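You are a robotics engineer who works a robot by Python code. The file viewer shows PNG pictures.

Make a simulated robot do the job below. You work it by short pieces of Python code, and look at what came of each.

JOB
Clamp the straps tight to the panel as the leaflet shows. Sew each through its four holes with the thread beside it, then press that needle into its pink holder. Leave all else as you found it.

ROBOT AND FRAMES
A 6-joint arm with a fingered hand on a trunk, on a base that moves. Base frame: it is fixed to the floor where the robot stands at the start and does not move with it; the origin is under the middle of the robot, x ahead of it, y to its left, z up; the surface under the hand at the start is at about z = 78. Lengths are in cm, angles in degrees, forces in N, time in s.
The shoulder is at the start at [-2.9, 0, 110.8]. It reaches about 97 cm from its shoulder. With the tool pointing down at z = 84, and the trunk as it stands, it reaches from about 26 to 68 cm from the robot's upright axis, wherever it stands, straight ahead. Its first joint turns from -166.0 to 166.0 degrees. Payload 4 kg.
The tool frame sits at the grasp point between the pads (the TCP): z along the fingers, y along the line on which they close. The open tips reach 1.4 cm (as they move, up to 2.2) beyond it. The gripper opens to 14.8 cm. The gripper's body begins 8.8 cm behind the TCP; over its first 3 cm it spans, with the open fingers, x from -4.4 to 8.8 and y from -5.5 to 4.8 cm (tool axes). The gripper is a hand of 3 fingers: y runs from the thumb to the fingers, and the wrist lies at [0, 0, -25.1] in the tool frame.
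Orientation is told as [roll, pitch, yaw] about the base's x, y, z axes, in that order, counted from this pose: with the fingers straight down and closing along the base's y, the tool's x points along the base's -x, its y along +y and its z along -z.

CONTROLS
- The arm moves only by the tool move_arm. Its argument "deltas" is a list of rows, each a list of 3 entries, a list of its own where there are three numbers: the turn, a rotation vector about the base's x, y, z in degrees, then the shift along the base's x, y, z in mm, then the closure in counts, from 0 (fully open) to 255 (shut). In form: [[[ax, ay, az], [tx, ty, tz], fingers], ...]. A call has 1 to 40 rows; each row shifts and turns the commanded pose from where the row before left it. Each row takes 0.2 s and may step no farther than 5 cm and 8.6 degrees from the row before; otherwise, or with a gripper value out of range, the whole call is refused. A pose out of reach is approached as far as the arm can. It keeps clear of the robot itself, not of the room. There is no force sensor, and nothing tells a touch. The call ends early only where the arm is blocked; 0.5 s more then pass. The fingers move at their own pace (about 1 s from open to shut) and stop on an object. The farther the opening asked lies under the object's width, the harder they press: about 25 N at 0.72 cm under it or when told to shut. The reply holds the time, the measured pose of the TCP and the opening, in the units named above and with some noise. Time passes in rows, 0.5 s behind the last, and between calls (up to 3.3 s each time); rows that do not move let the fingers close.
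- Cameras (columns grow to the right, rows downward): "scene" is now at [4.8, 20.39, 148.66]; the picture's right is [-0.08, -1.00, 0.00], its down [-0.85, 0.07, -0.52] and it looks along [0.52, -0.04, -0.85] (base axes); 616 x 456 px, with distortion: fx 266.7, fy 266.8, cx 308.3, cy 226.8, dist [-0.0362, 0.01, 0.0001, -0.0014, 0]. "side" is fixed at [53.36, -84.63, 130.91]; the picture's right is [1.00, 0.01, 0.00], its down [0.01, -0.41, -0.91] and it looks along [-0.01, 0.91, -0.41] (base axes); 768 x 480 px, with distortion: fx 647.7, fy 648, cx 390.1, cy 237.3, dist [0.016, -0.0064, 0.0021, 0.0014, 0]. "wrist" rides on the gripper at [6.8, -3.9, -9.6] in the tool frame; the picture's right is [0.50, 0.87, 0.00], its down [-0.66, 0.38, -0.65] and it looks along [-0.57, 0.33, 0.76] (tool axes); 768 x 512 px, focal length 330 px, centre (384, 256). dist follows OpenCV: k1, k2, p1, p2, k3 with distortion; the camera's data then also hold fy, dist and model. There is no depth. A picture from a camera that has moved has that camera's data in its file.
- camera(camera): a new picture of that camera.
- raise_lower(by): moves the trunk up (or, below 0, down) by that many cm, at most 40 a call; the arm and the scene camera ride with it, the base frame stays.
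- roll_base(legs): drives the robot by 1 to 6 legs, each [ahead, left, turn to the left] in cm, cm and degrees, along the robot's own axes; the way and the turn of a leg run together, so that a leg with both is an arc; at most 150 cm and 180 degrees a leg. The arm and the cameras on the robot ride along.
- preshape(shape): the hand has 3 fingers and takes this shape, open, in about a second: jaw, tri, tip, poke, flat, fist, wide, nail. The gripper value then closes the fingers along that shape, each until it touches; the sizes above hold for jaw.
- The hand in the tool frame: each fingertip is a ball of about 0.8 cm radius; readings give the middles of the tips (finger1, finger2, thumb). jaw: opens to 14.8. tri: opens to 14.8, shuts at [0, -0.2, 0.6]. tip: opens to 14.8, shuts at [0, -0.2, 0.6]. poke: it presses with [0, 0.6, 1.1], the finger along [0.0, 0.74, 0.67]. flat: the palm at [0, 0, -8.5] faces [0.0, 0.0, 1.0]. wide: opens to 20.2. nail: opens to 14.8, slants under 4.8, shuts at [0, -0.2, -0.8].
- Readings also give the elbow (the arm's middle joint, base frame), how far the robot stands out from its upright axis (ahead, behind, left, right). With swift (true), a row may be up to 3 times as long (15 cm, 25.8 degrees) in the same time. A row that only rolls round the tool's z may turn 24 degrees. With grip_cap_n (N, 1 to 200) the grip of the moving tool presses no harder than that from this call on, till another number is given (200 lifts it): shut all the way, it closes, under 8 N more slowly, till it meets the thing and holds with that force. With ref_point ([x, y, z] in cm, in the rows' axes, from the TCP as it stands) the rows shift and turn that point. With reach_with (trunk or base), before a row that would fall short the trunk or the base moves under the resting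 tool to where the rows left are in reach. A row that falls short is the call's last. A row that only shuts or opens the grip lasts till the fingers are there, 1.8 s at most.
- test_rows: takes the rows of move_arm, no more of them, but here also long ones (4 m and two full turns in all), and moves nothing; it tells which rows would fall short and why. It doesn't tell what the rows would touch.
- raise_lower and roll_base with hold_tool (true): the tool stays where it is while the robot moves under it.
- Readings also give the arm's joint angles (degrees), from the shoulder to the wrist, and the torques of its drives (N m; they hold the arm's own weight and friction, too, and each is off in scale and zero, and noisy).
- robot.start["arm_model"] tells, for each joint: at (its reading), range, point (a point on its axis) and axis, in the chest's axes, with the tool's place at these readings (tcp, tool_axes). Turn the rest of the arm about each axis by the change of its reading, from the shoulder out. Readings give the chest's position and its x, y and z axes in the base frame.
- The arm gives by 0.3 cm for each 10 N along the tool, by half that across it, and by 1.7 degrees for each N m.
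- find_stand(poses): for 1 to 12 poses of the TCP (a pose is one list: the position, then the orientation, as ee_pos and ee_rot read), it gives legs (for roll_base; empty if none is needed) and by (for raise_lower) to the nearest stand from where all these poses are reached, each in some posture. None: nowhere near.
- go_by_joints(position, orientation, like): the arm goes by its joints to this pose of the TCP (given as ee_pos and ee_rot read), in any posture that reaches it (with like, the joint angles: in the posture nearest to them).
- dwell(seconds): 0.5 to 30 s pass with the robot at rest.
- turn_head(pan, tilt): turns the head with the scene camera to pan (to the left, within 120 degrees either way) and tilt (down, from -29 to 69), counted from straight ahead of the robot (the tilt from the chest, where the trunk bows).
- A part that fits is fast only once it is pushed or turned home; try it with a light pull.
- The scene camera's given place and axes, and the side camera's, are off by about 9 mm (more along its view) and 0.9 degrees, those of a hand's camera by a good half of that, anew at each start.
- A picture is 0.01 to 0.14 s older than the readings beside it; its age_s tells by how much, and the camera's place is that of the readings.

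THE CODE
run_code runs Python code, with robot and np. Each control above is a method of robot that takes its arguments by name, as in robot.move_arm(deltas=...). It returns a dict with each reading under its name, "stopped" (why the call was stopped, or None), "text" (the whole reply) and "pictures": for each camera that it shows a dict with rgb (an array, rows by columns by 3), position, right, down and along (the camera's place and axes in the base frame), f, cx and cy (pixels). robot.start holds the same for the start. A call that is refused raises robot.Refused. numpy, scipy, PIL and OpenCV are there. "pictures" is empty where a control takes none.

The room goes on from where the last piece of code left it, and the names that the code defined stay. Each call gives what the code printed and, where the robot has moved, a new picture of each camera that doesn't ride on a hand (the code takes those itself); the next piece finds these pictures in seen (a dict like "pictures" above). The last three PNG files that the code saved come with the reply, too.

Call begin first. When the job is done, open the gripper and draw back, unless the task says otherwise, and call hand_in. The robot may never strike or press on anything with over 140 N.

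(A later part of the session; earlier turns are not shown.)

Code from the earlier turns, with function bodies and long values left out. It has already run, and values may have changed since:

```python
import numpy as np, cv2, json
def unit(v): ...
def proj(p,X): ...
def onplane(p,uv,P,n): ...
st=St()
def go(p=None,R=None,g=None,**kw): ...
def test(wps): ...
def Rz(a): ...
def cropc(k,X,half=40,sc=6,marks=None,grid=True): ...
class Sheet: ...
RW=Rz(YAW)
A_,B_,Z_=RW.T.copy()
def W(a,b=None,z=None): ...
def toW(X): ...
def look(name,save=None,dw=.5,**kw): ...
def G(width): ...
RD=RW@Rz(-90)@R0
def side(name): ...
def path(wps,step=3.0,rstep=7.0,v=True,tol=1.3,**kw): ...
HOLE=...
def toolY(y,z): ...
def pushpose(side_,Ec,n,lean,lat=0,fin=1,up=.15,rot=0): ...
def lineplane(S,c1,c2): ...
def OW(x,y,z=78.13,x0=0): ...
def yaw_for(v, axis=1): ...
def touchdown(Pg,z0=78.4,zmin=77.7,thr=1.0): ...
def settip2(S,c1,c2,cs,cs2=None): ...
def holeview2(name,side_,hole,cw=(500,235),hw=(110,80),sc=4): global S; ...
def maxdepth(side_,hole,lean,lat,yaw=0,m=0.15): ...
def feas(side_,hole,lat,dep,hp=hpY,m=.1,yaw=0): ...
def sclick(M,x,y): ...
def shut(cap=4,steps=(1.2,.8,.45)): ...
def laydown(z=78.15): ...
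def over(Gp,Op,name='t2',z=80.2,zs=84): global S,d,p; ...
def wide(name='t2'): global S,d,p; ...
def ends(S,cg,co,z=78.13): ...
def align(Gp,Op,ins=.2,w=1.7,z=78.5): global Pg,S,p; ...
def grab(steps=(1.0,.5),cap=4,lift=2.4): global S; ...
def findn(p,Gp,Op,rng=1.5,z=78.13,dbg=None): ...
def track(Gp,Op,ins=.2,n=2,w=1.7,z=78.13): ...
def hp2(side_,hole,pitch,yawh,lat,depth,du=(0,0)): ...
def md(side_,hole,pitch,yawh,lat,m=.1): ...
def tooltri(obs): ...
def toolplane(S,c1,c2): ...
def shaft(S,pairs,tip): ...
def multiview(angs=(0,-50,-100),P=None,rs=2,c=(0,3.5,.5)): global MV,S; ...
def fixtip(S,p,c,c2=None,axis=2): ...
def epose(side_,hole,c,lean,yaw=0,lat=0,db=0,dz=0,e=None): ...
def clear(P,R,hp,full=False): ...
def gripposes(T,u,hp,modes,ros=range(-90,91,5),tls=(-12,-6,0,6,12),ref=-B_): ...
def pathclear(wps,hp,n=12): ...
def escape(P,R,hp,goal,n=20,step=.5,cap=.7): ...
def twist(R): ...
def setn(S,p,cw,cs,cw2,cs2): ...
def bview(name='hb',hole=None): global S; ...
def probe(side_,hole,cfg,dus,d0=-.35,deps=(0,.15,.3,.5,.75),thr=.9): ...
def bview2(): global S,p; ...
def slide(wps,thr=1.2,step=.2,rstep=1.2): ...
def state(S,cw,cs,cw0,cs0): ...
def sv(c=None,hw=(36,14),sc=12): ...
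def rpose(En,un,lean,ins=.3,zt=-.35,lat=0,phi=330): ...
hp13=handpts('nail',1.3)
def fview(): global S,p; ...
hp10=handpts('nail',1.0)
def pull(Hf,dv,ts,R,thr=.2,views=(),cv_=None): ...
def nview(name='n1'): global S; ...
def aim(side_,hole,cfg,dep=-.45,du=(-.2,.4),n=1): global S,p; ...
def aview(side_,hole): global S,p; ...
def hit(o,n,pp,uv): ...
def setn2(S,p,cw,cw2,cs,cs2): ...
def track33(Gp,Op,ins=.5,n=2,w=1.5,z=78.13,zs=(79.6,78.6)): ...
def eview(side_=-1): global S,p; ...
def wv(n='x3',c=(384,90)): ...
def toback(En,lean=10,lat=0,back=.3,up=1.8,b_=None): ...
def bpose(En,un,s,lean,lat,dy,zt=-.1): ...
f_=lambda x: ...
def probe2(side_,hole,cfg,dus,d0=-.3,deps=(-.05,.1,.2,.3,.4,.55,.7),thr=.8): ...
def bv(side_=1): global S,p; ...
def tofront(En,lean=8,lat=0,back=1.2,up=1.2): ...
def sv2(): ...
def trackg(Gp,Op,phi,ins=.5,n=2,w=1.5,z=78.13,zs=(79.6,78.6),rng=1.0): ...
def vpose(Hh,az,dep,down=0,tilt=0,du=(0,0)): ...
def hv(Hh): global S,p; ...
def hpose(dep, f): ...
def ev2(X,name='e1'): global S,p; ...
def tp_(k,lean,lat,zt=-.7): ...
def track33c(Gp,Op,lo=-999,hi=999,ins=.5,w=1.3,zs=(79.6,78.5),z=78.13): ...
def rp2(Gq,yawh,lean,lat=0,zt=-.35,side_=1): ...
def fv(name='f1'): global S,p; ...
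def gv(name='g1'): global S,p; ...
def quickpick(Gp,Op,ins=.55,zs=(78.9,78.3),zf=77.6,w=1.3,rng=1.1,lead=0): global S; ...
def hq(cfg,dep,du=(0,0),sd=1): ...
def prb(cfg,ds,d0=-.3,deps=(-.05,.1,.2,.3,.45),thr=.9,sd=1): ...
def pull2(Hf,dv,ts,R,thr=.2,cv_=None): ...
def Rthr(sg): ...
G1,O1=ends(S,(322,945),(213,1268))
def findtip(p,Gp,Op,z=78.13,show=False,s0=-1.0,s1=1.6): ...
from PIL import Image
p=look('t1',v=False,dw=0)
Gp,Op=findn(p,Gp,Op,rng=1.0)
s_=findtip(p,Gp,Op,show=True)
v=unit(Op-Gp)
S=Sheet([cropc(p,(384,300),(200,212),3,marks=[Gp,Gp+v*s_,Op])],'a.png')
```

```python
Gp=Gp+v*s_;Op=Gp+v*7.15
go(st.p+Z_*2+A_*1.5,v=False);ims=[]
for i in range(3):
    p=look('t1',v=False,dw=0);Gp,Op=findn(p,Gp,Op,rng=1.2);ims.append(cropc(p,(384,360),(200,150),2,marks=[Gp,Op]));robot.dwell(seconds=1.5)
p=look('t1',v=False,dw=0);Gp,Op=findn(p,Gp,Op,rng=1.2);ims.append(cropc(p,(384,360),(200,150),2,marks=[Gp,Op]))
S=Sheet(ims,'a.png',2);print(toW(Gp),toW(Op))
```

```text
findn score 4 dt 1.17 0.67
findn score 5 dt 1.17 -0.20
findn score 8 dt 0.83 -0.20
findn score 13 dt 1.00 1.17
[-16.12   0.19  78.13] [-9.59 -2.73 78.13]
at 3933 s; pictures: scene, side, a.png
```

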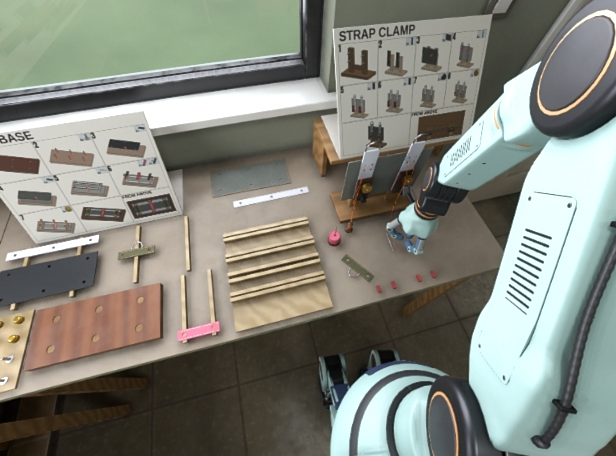

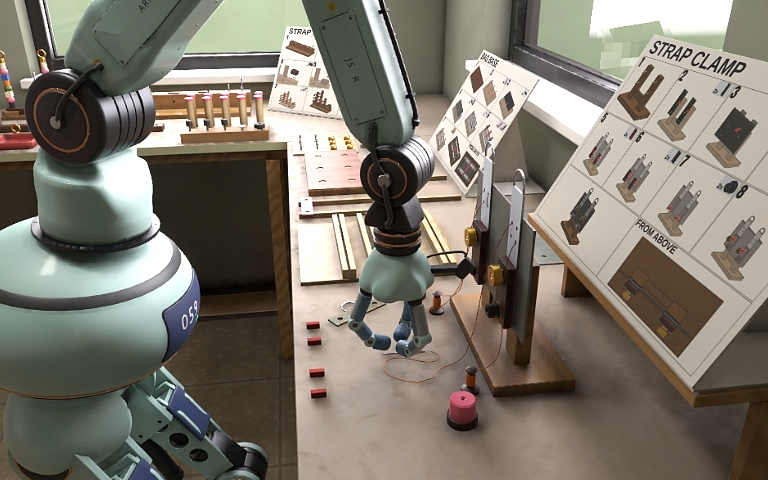

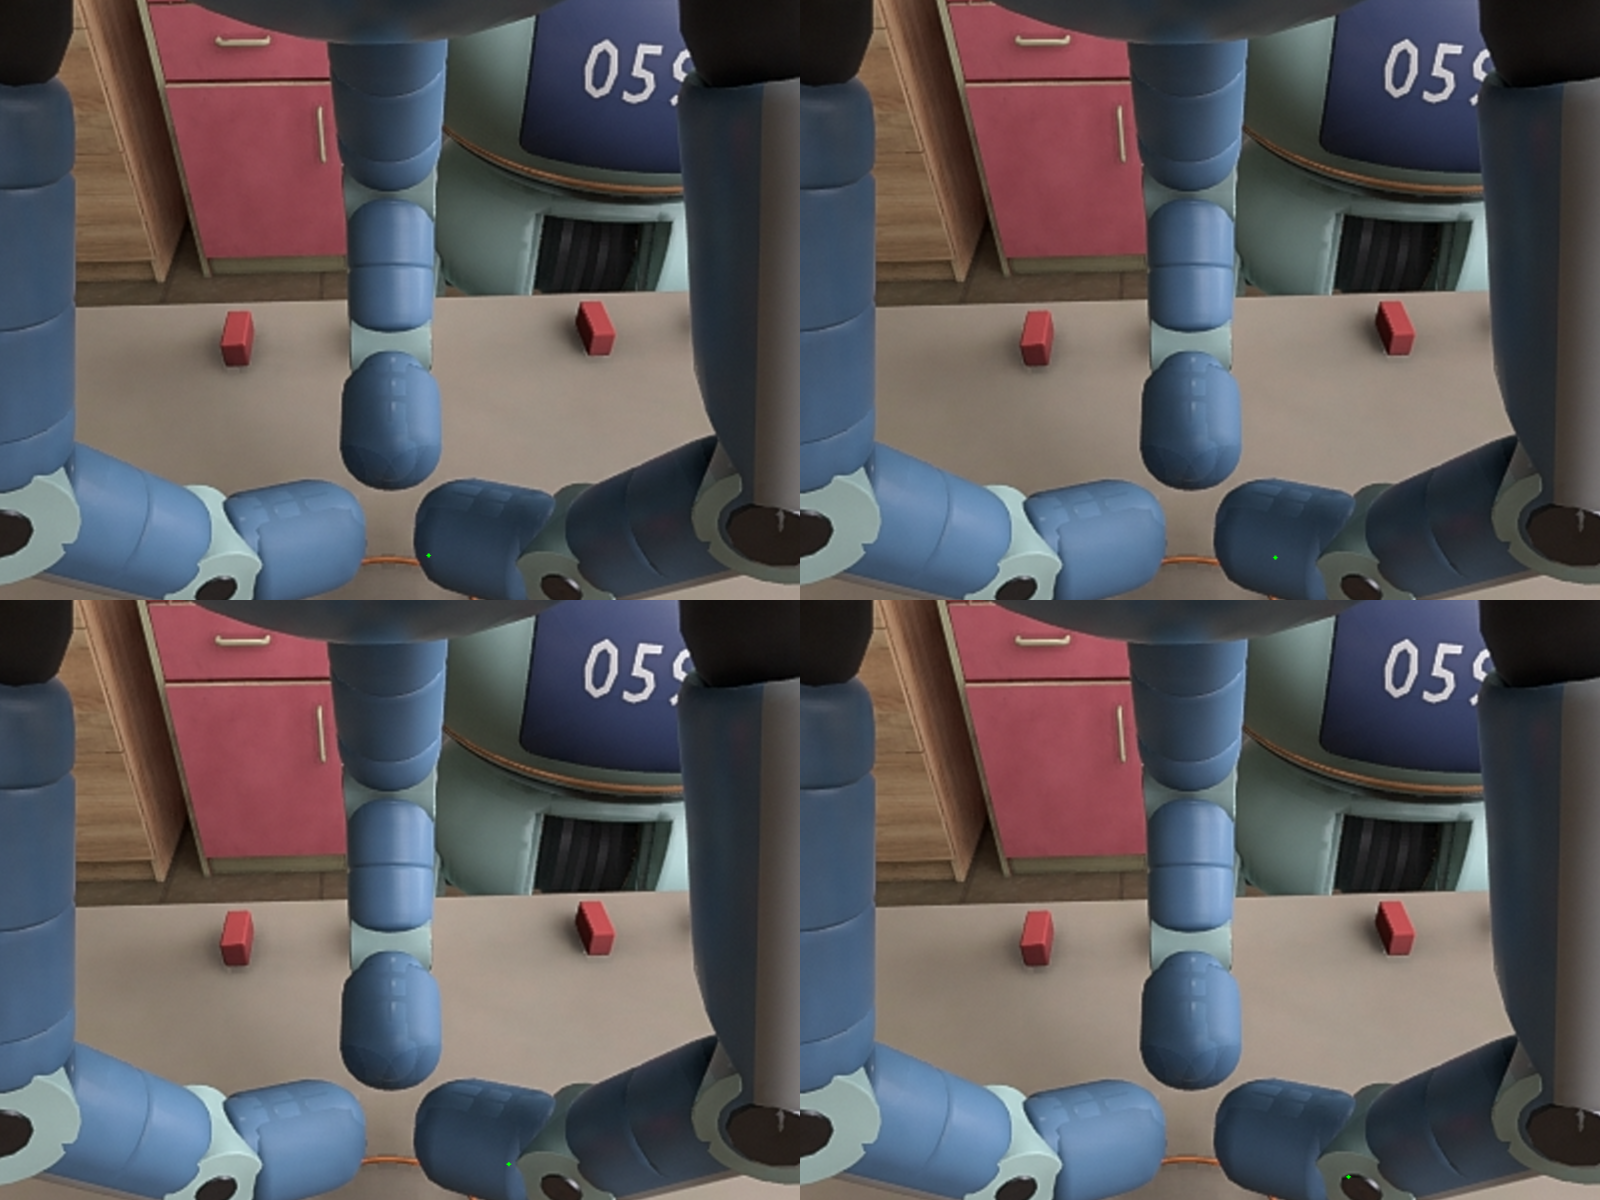

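```python
go(W(-20.5,-1,82),Rz(-120)@RD,v=False);p=look('t1',v=False,dw=0);d=side('s')
S=Sheet([cropc(p,(384,128),(176,128),2.5),cropc(d,W(-14,-2,78),(55,40),8)],'a.png')
```

```text
at 3939 s; pictures: scene, side, a.png
```

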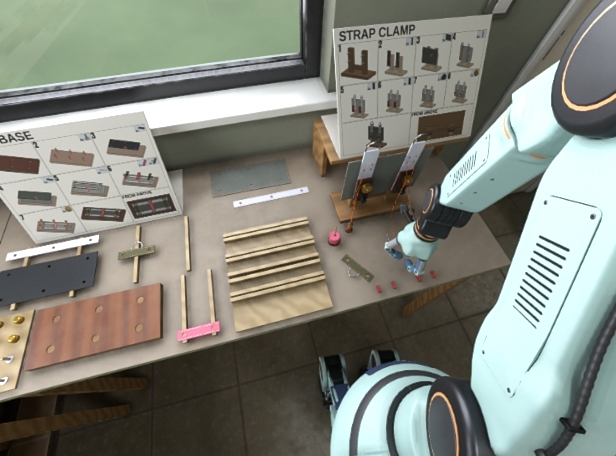

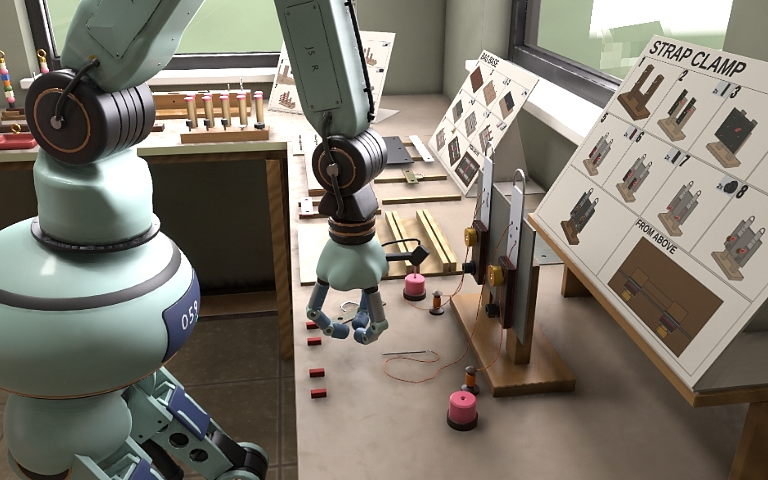

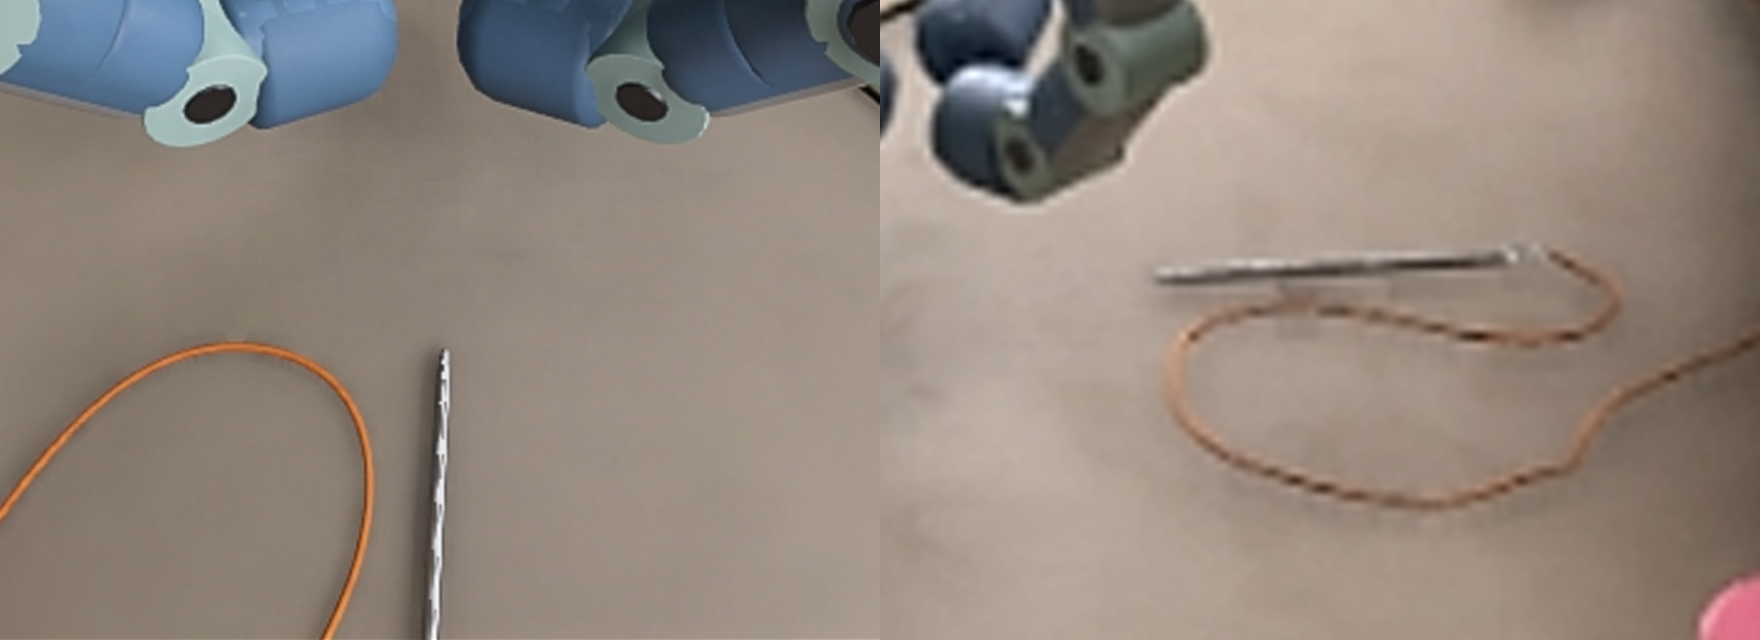

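```python
def quickpick2(Gp,Op,ins=.55,zs=(79.6,78.9,78.3),zf=77.55,w=1.3,rng=1.1,lead=0,rng0=2.0):
    global S
    for i,z_ in enumerate(list(zs)+[zf]):
        p=look('t3',v=False,dw=0);G0=Gp;Gp,Op=findn(p,Gp,Op,rng=rng0 if i==0 else rng);v=unit(Op-Gp)
        s_=findtip(p,Gp,Op);print('tip shift %.2f'%s_)
        if -.6<s_<(1.2 if i<2 else .4) and (i<2 or s_>-.3): Gp=Gp+v*s_;Op=Op+v*s_
        Pg=Gp+v*ins-(p['TP']-p['cp'])
        if i==len(zs): Pg=Pg+(Gp-G0)*lead
        go(np.r_[Pg[:2],z_],Rz(yaw_for(v)-120)@RD,G(w),v=False)
    p1=look('t3',v=False,dw=0);shut(5,());p2=look('t4',v=False,dw=0)
    go(st.p+Z_*3,step=.6,v=False);p3=look('t5',v=False);d=side('s');print(st.last['fingertips'],toW(Gp),toW(Op))
    S=Sheet([cropc(p1,(384,200),(146.67,106.67),3),cropc(p2,(384,200),(293.34,213.34),1.5),cropc(p3,(384,200),(293.34,213.34),1.5),cropc(d,st.p+v*3,(55,40),8)],'a.png',2)
    return Gp,Op
Gp,Op=ends(S,(445,349),(432,636));v=unit(Op-Gp);Op=Gp+v*7.15
Gp,Op=quickpick2(Gp,Op,ins=.58)
```

```text
grip end [-16.74  -0.42  78.13] other [-13.09  -0.61  78.13] len 3.66
findn score 22 dt -0.10 -0.07
tip shift -0.02
findn score 34 dt 0.13 -0.10
tip shift 0.03
findn score 29 dt 0.00 -0.03
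tip shift -0.05
findn score 26 dt -0.30 0.03
tip shift 0.03
0.0 [[0.72, 0.4, -0.83], [-0.72, 0.41, -0.8], [0.04, -0.84, -0.82]]
[[0.82, 0.3, -0.71], [-0.39, 0.29, -0.87], [0.01, -0.85, -0.84]] [-16.79  -0.69  78.13] [-9.65 -0.94 78.13]
at 3951 s; pictures: scene, side, a.png
```

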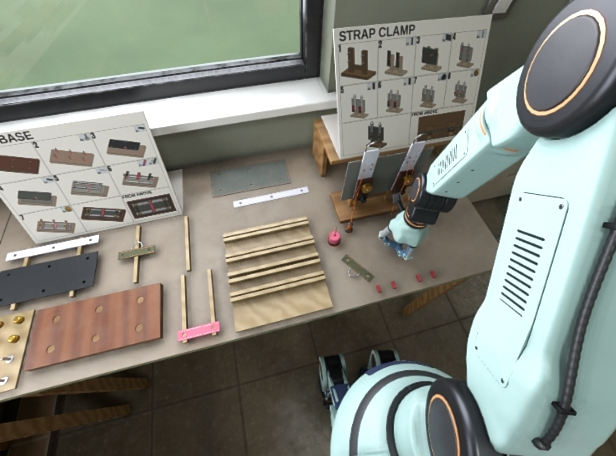

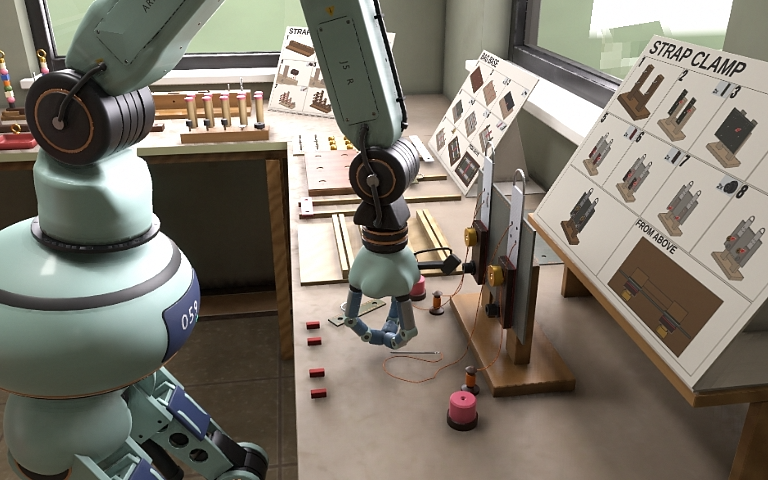

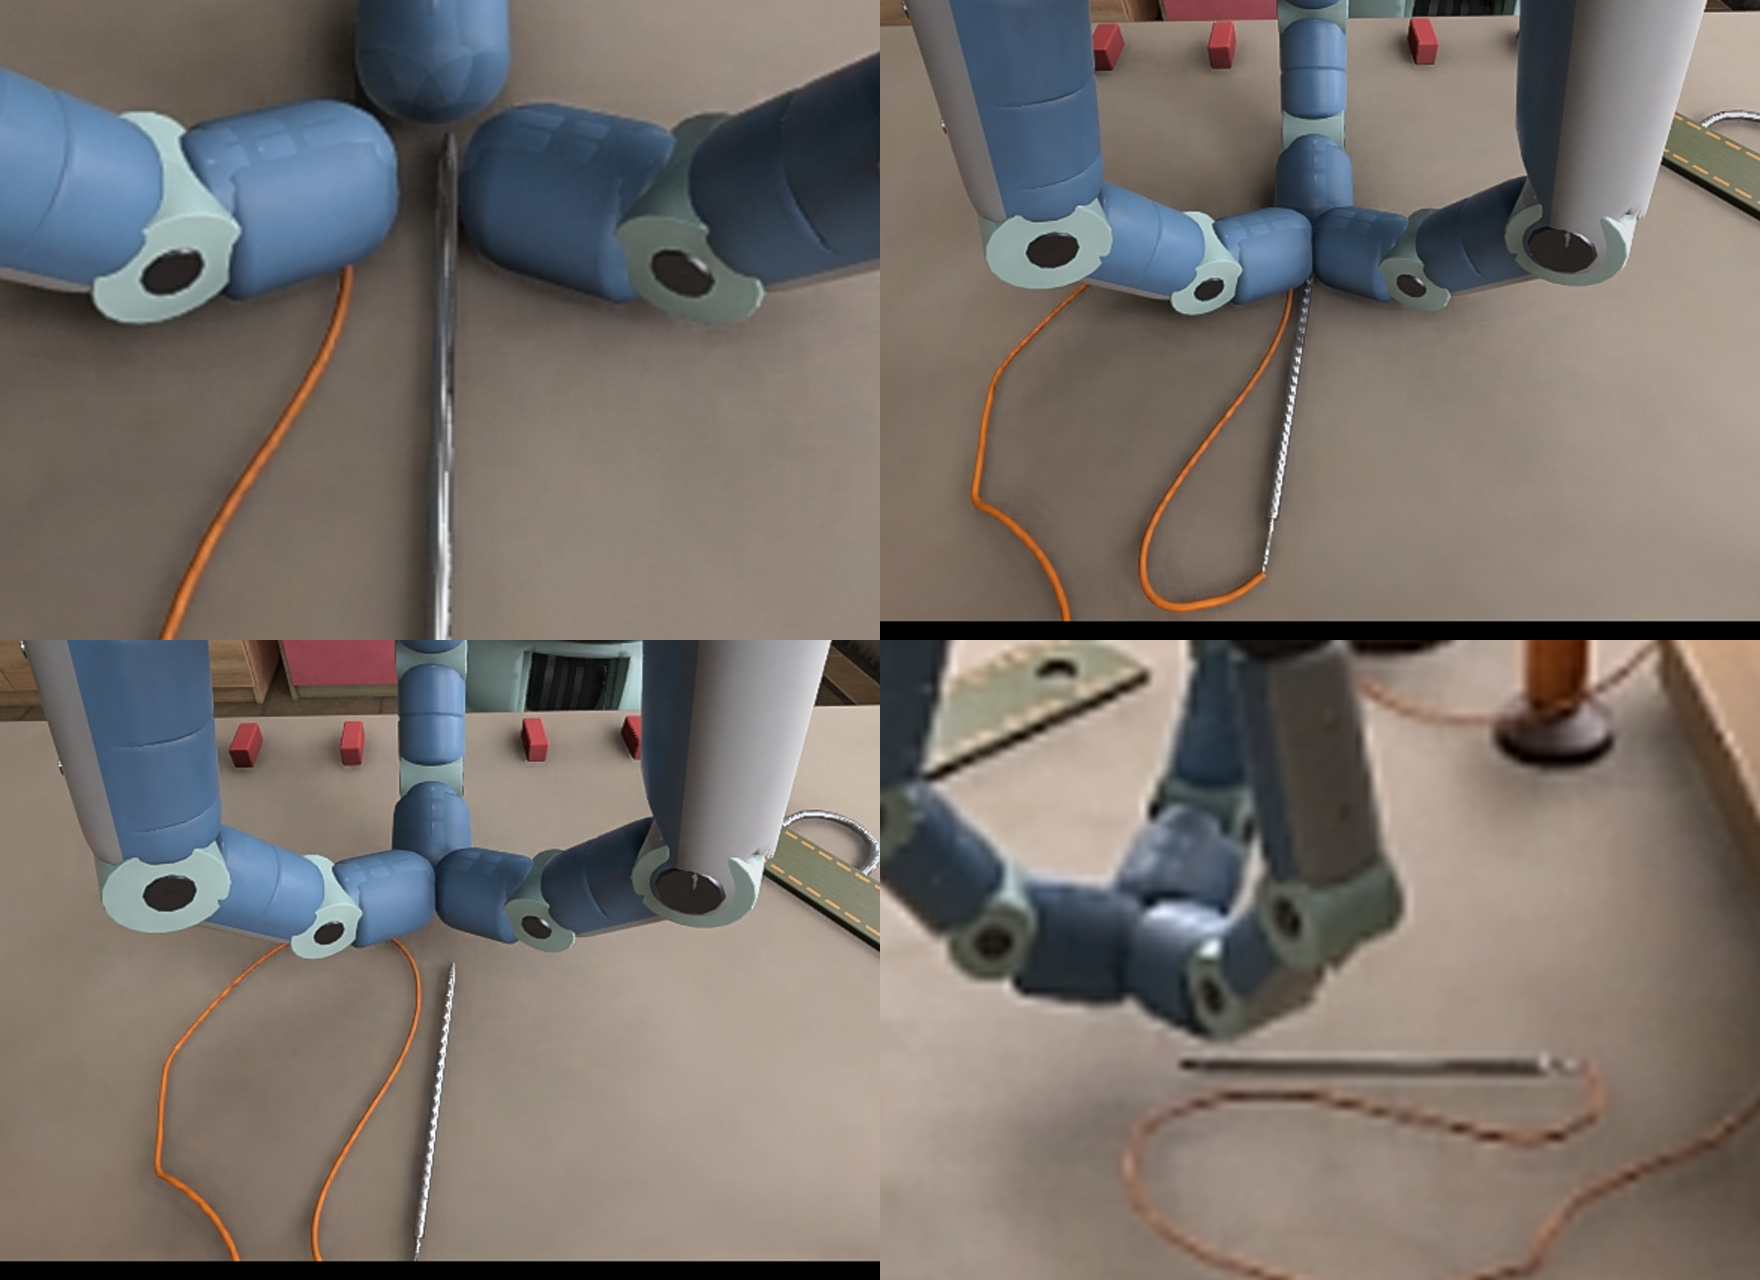

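```python
p=look('t1',v=False,dw=0)
Ap=onplane(*S(1140,1130),W(0,0,78.08),Z_);print(toW(Ap),toW(st.p))
Ap=W(-16.9,-3.0,78)
wp=[(W(-16.9,-3,78.6),Rz(-120)@RD),(W(-16.9,-3,77.7),Rz(-120)@RD),(W(-16.3,-7.5,77.7),Rz(-120)@RD)]
print(pathclear(wp,hp10))
go(W(-17.2,-3.3,79.5),Rz(-120)@RD,v=False);p=look('t1',v=False,dw=0);d=side('s')
S=Sheet([cropc(p,(384,170),(176,128),2.5,marks=[Ap]),cropc(d,W(-14,-2,78),(55,40),8,marks=[Ap])],'a.png')
```

```text
[-16.44  -2.08  78.08] [-16.15  -1.02  80.55]
[np.float64(0.66), np.float64(-0.24), np.float64(-0.24)]
at 3956 s; pictures: scene, side, a.png
```

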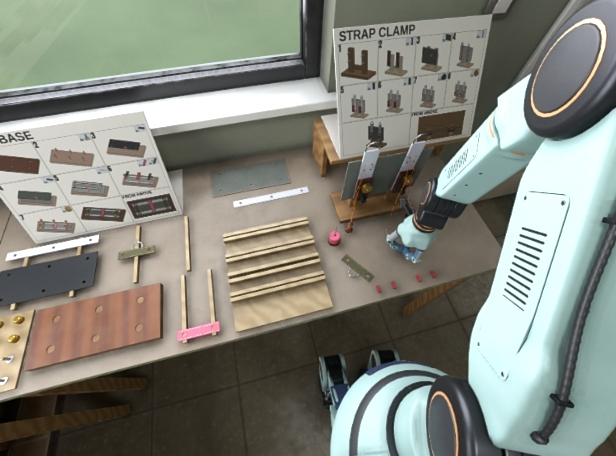

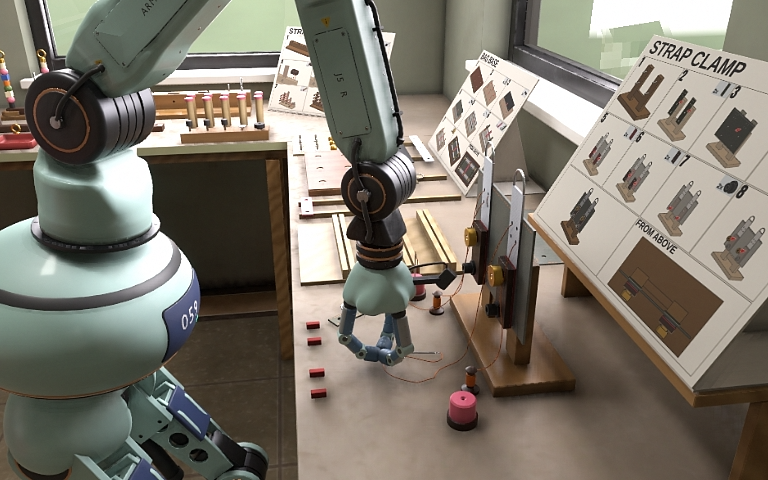

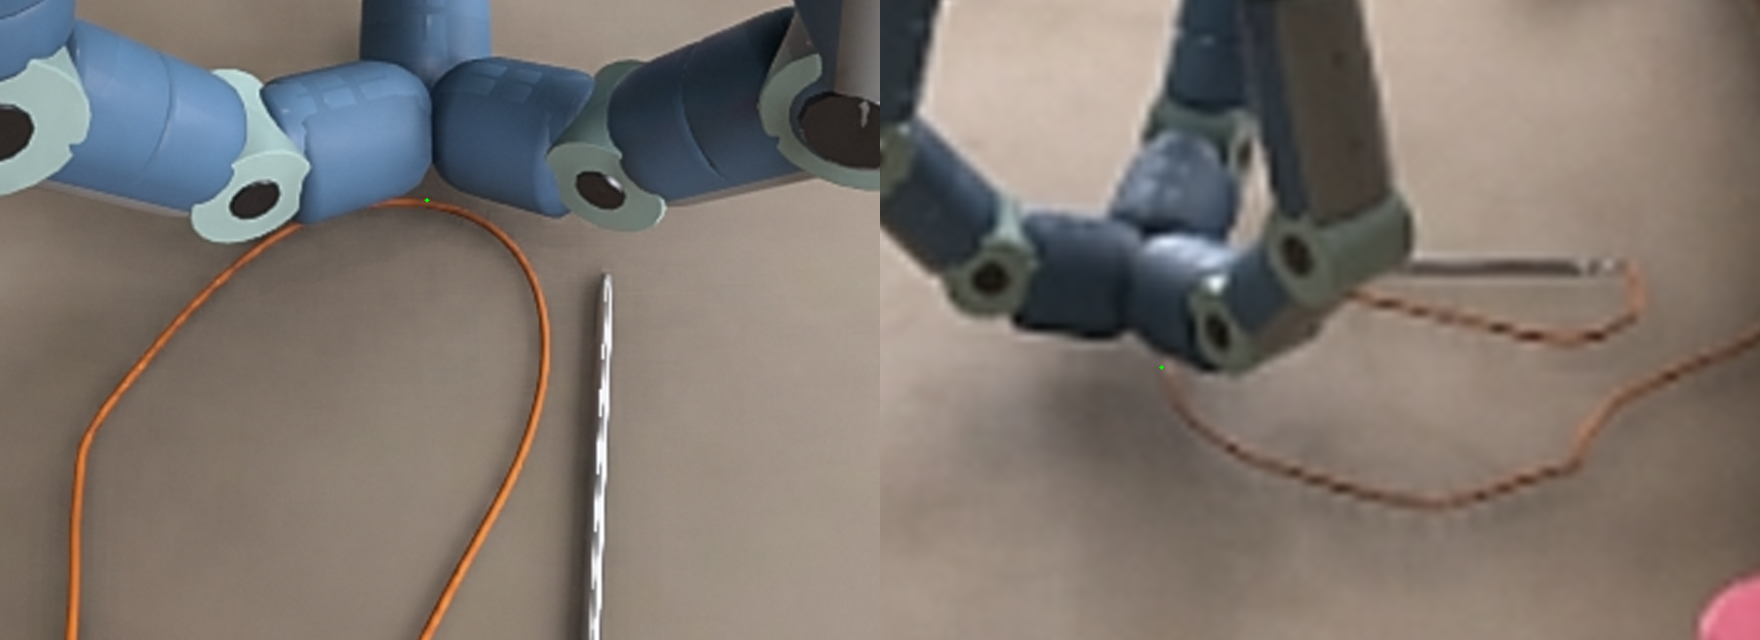

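```python
touchdown(W(-17.05,-3.3,78.4),z0=78.4,zmin=77.55,thr=.9)
go(st.p-B_*4.5+A_*.3,step=.5,v=False);go(st.p+Z_*2.5,v=False)
go(W(-18,-2,81),v=False,g=G(1.3));p=look('t1',v=False,dw=0);d=side('s')
S=Sheet([cropc(p,(384,170),(220,160),2),cropc(d,W(-14,-2,78),(55,40),8)],'a.png')
```

```text
down at 77.65 77.87 [ 0.05  2.1   0.12  0.76  0.01 -0.21  0.01] [[0.74, 0.32, -0.95], [-0.39, 0.29, -0.87], [0.01, -0.85, -0.84]]
at 3974 s; pictures: scene, side, a.png
```

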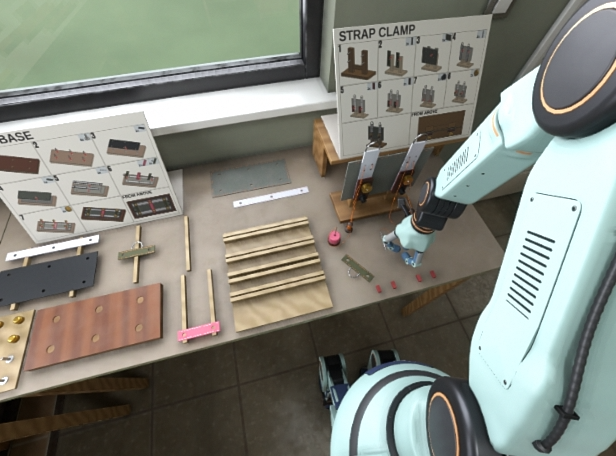

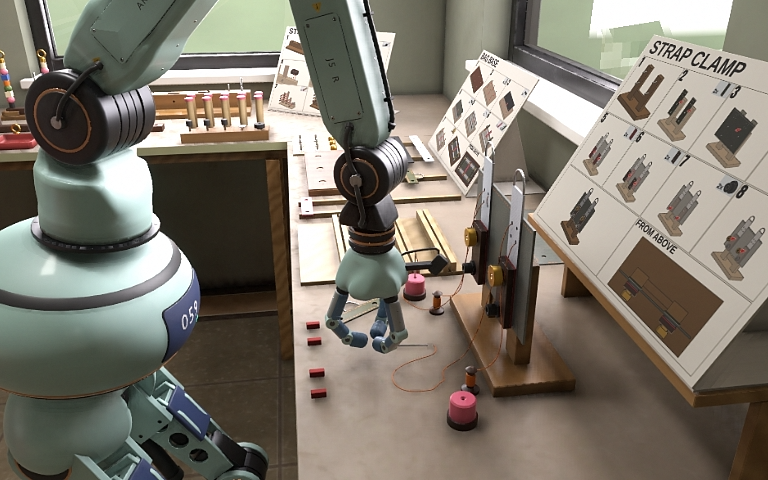

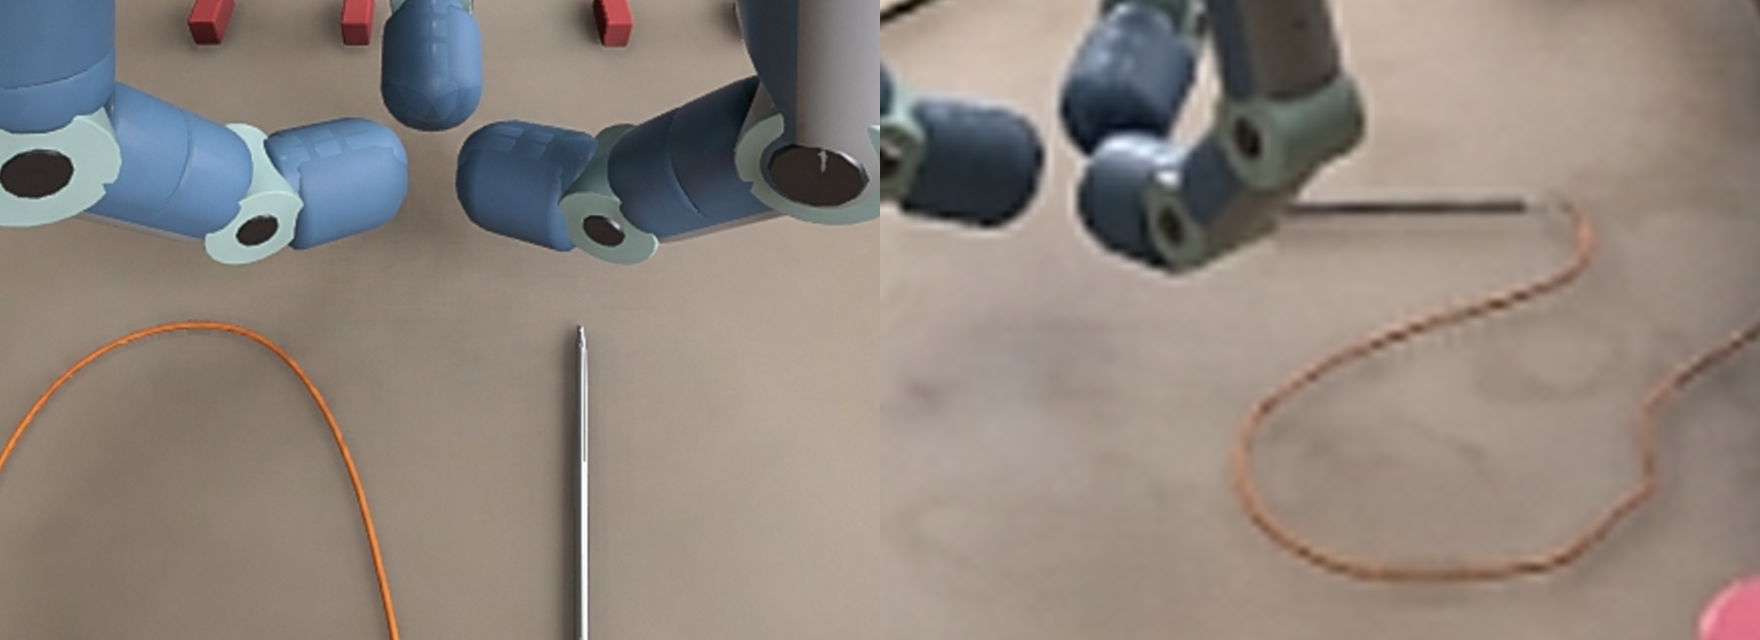

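```python
Gp,Op=ends(S,(581,326),(582,636));v=unit(Op-Gp);Op=Gp+v*7.15
print(clear(np.r_[(Gp+v*.58)[:2],79.0],Rz(yaw_for(v)-120)@RD,hp13,True))
Gp,Op=quickpick2(Gp,Op,ins=.58)
```

```text
grip end [-16.07   1.5   78.13] other [-10.9    0.81  78.13] len 5.21
(np.float64(1.06), array([ 1.23,  0.71, -0.86,  0.8 ]), array([-30.,  40., -60., 100.,  70.,  78.]), np.float64(9.68), array([  7.3,  -4.3, -10.8,   2. ]))
findn score 35 dt 0.70 0.87
tip shift -0.47
findn score 34 dt 0.67 0.50
tip shift 0.40
findn score 31 dt 0.20 0.23
tip shift -0.62
findn score 26 dt -0.20 -0.37
tip shift -0.52
0.12 [[0.65, 0.45, -0.94], [-0.71, 0.41, -0.85], [0.05, -0.66, -0.91]]
[[0.72, 0.42, -0.85], [-0.75, 0.31, -0.85], [-0.02, -0.7, -0.8]] [-15.98   2.85  78.13] [-8.91  1.78 78.13]
at 3985 s; pictures: scene, side, a.png
```

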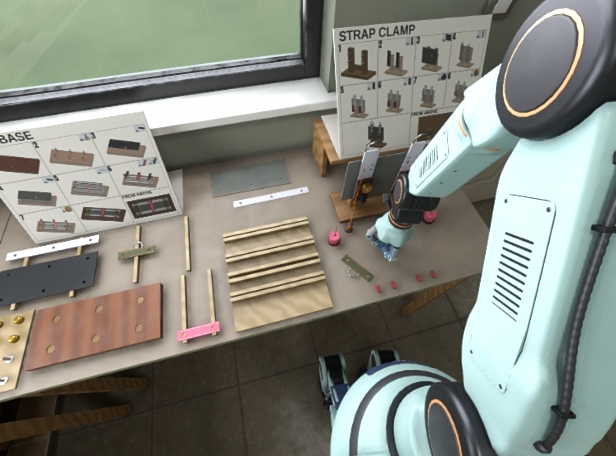

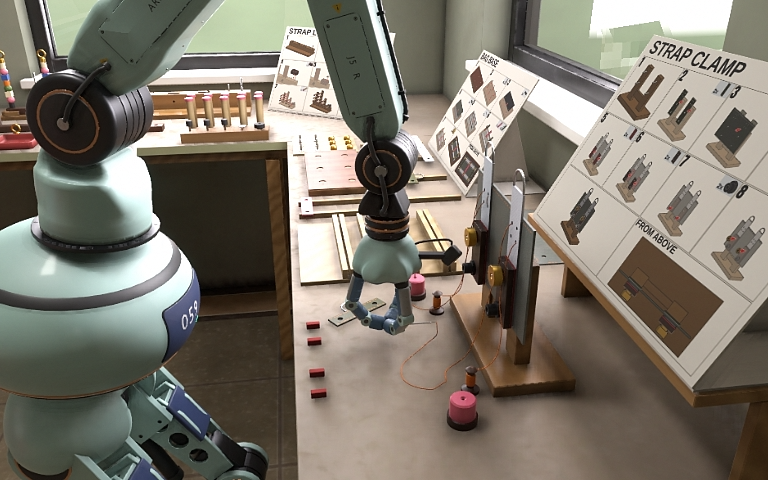

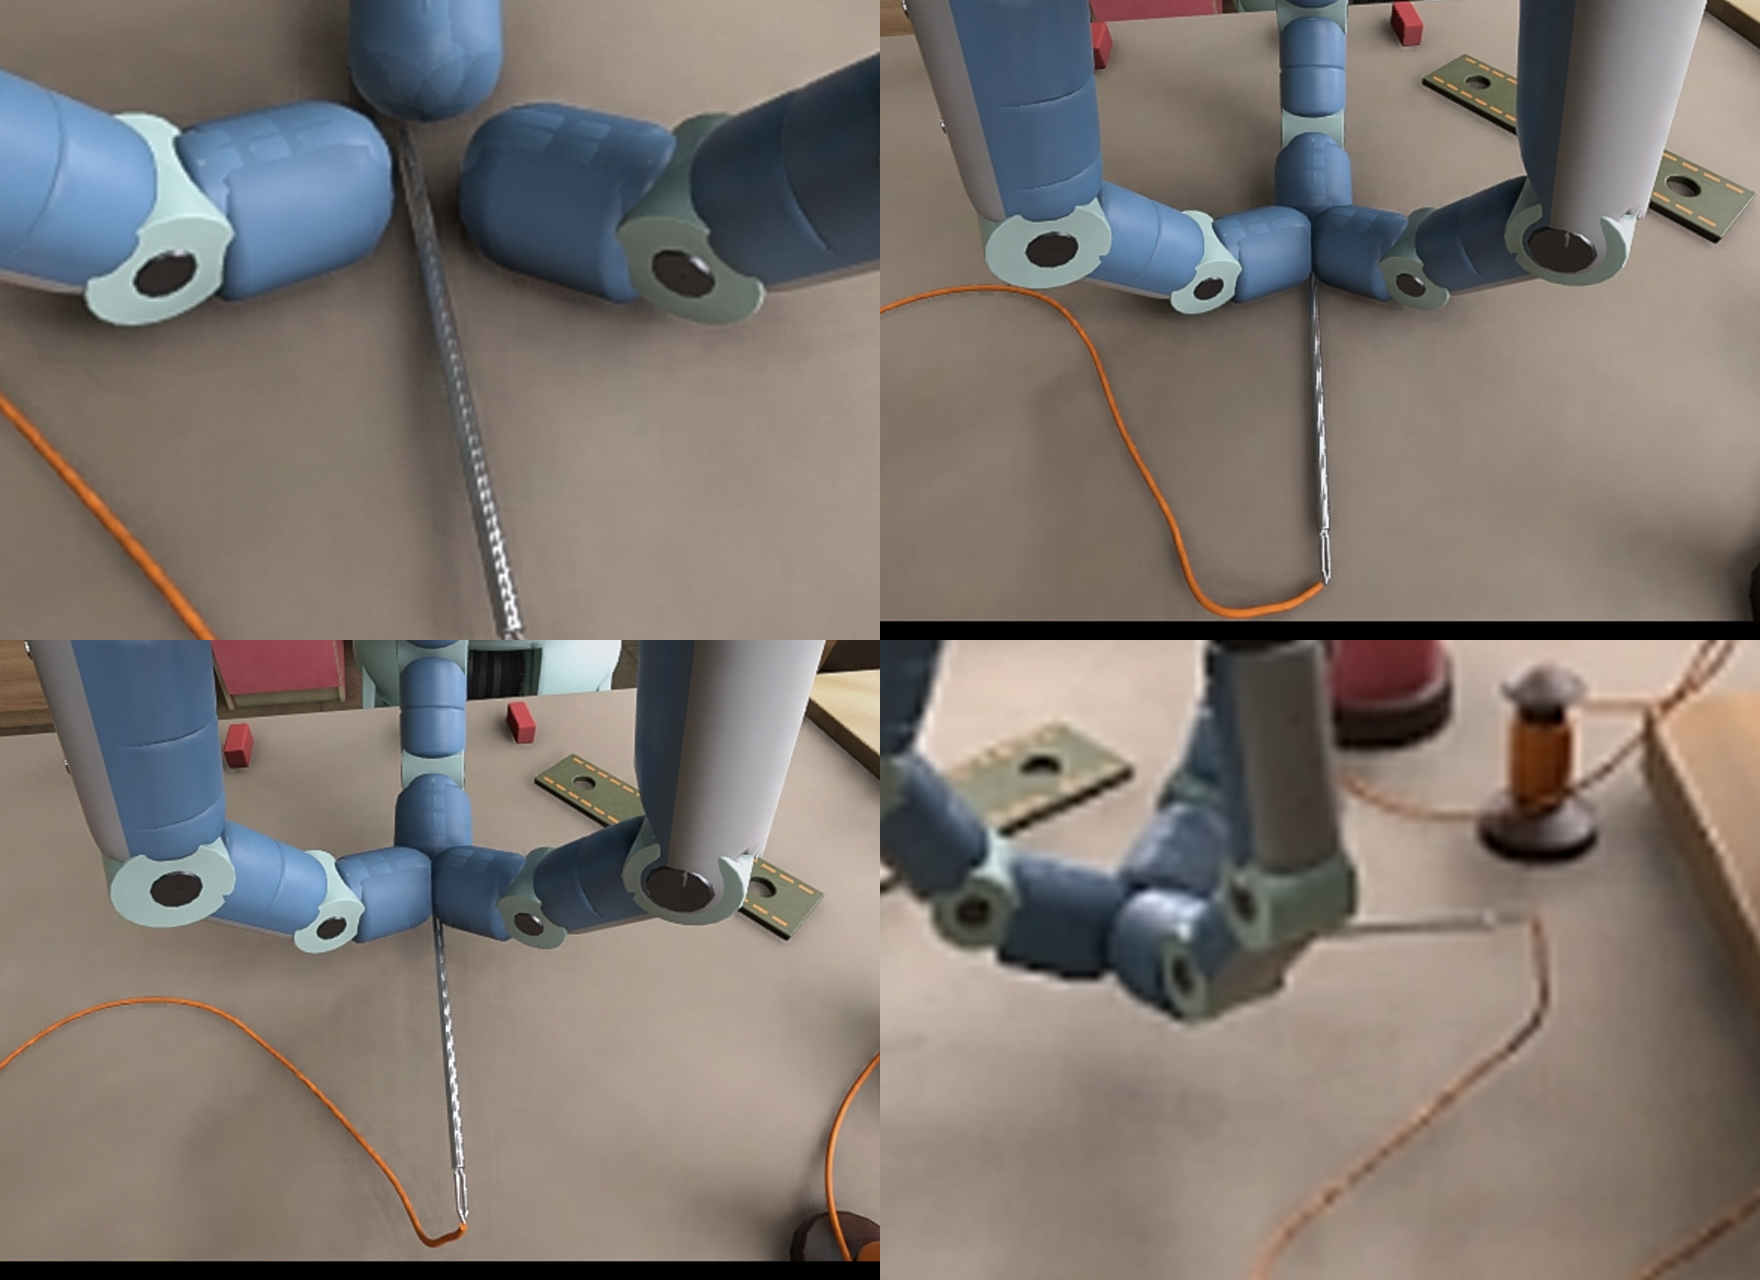

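```python
h=HOLE['R']['li']
path([(W(-16,0,88),st.R),(W(-14,-6,98),Rz(-116)@RD)],step=1.2,rstep=4)
p=nview()
```

```text
t3989 pos [ 54.58 -12.4   98.04] rot [  0.   0. 164.] err [-0.2   0.38  0.04] [0.   0.   0.45] w 0.04 q [17.5, 11.4, 0.0, 115.3, 3.6, 45.2, 85.9] 
loc n 0 corr [0. 0. 0. 0. 0. 0.] tool W [-14.1   -5.7   98.01] vs cmd [-0.1   0.3   0.01] [-0.01 -0.01  0.29]
at 3990 s; pictures: scene, side, a.png
```

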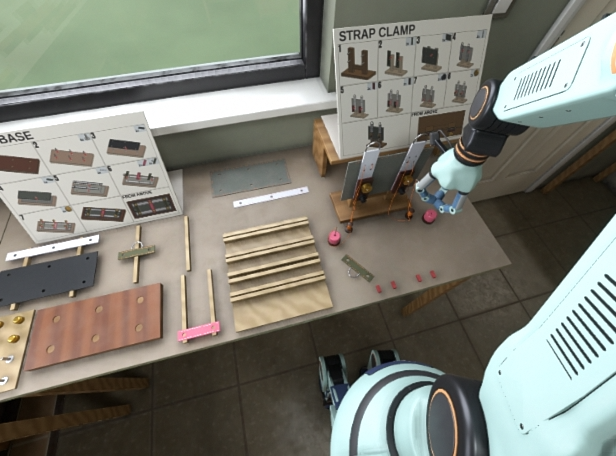

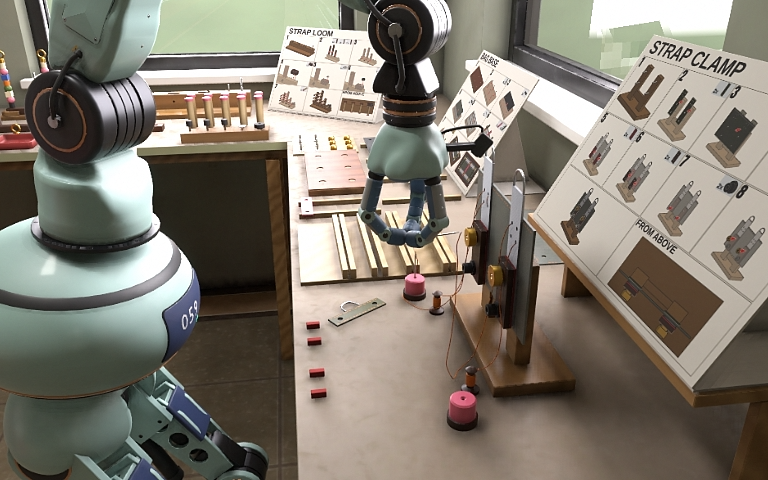

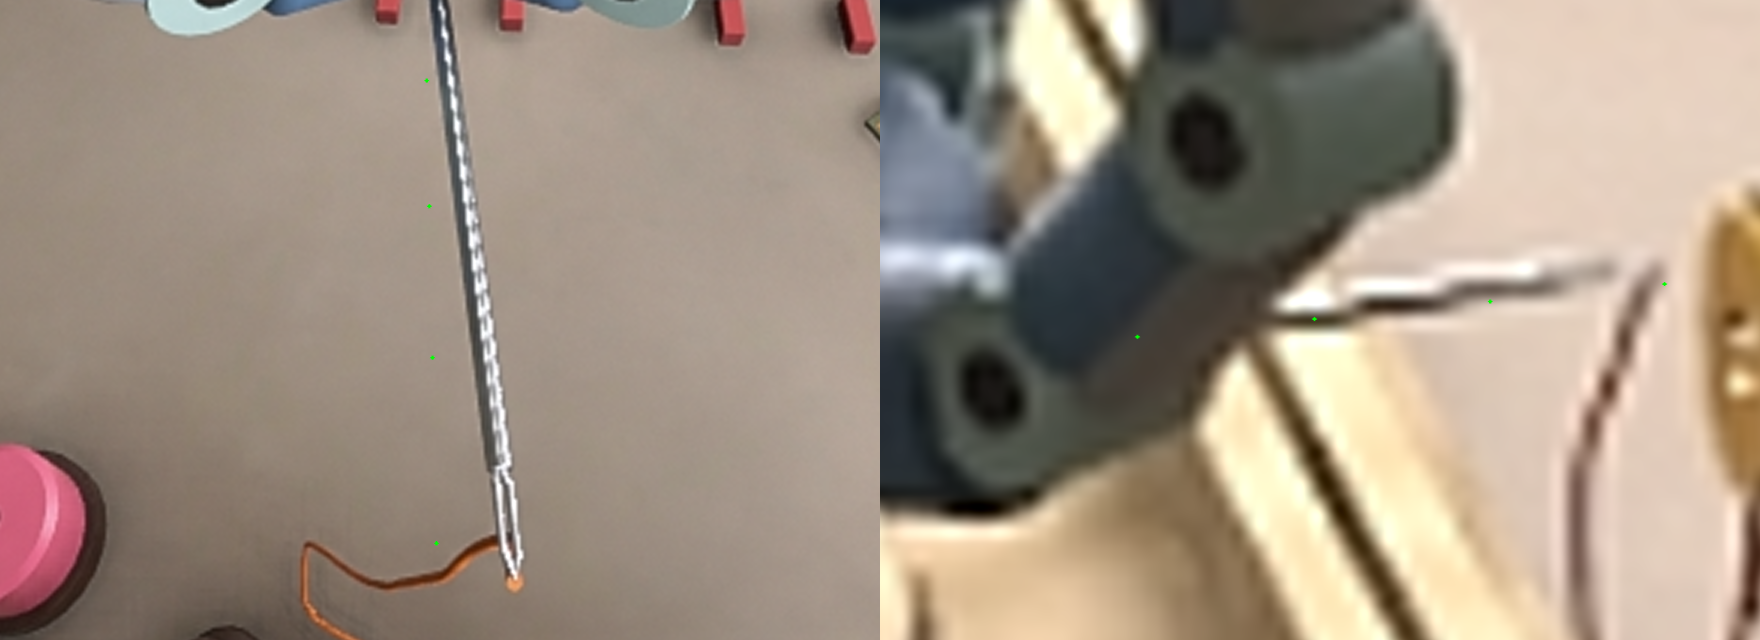

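```python
setn2(S,p,(514,583),(441,5),(1655,264),(1290,311))
cfg=(-10,0,-10)
wp=[hp2(-1,h,*cfg,-4),hp2(-1,h,*cfg,-1.3),hp2(-1,h,*cfg,1.5)]
print(pathclear(wp,hp10),test(wp))
path(wp[:2],step=1,rstep=4)
eview(-1);print(p['nloc'],(p['TP']-p['cp'])@RW,toW(wp[1][0]+wp[1][1]@st.nt))
```

```text
lead [ 5.84 -4.26 -0.05] [-6.99 -4.4  98.05] held [ 0.05 -0.07 -0.11] pitch up -0.6 dir -35.9
[np.float64(2.68), np.float64(0.32), np.float64(-0.5)] every row is in reach
fingertips at the last pose, as now bent (base frame): [[62.2, -11.0, 96.9], [61.0, -10.4, 96.8], [62.0, -9.8, 97.1]]
t3992 pos [ 59.14 -10.57  95.85] rot [-14.2   2.7 155. ] err [-0.23  0.51  0.11] [-0.02  0.08  0.83] w 0.04 q [21.0, 16.8, 0.0, 113.0, 26.2, 41.5, 74.1] 
lead [-2.17 -4.61 97.22]
0 [-0.07  0.4   0.1 ] [-2.09 -5.08 97.11]
at 3993 s; pictures: scene, side, a.png
```

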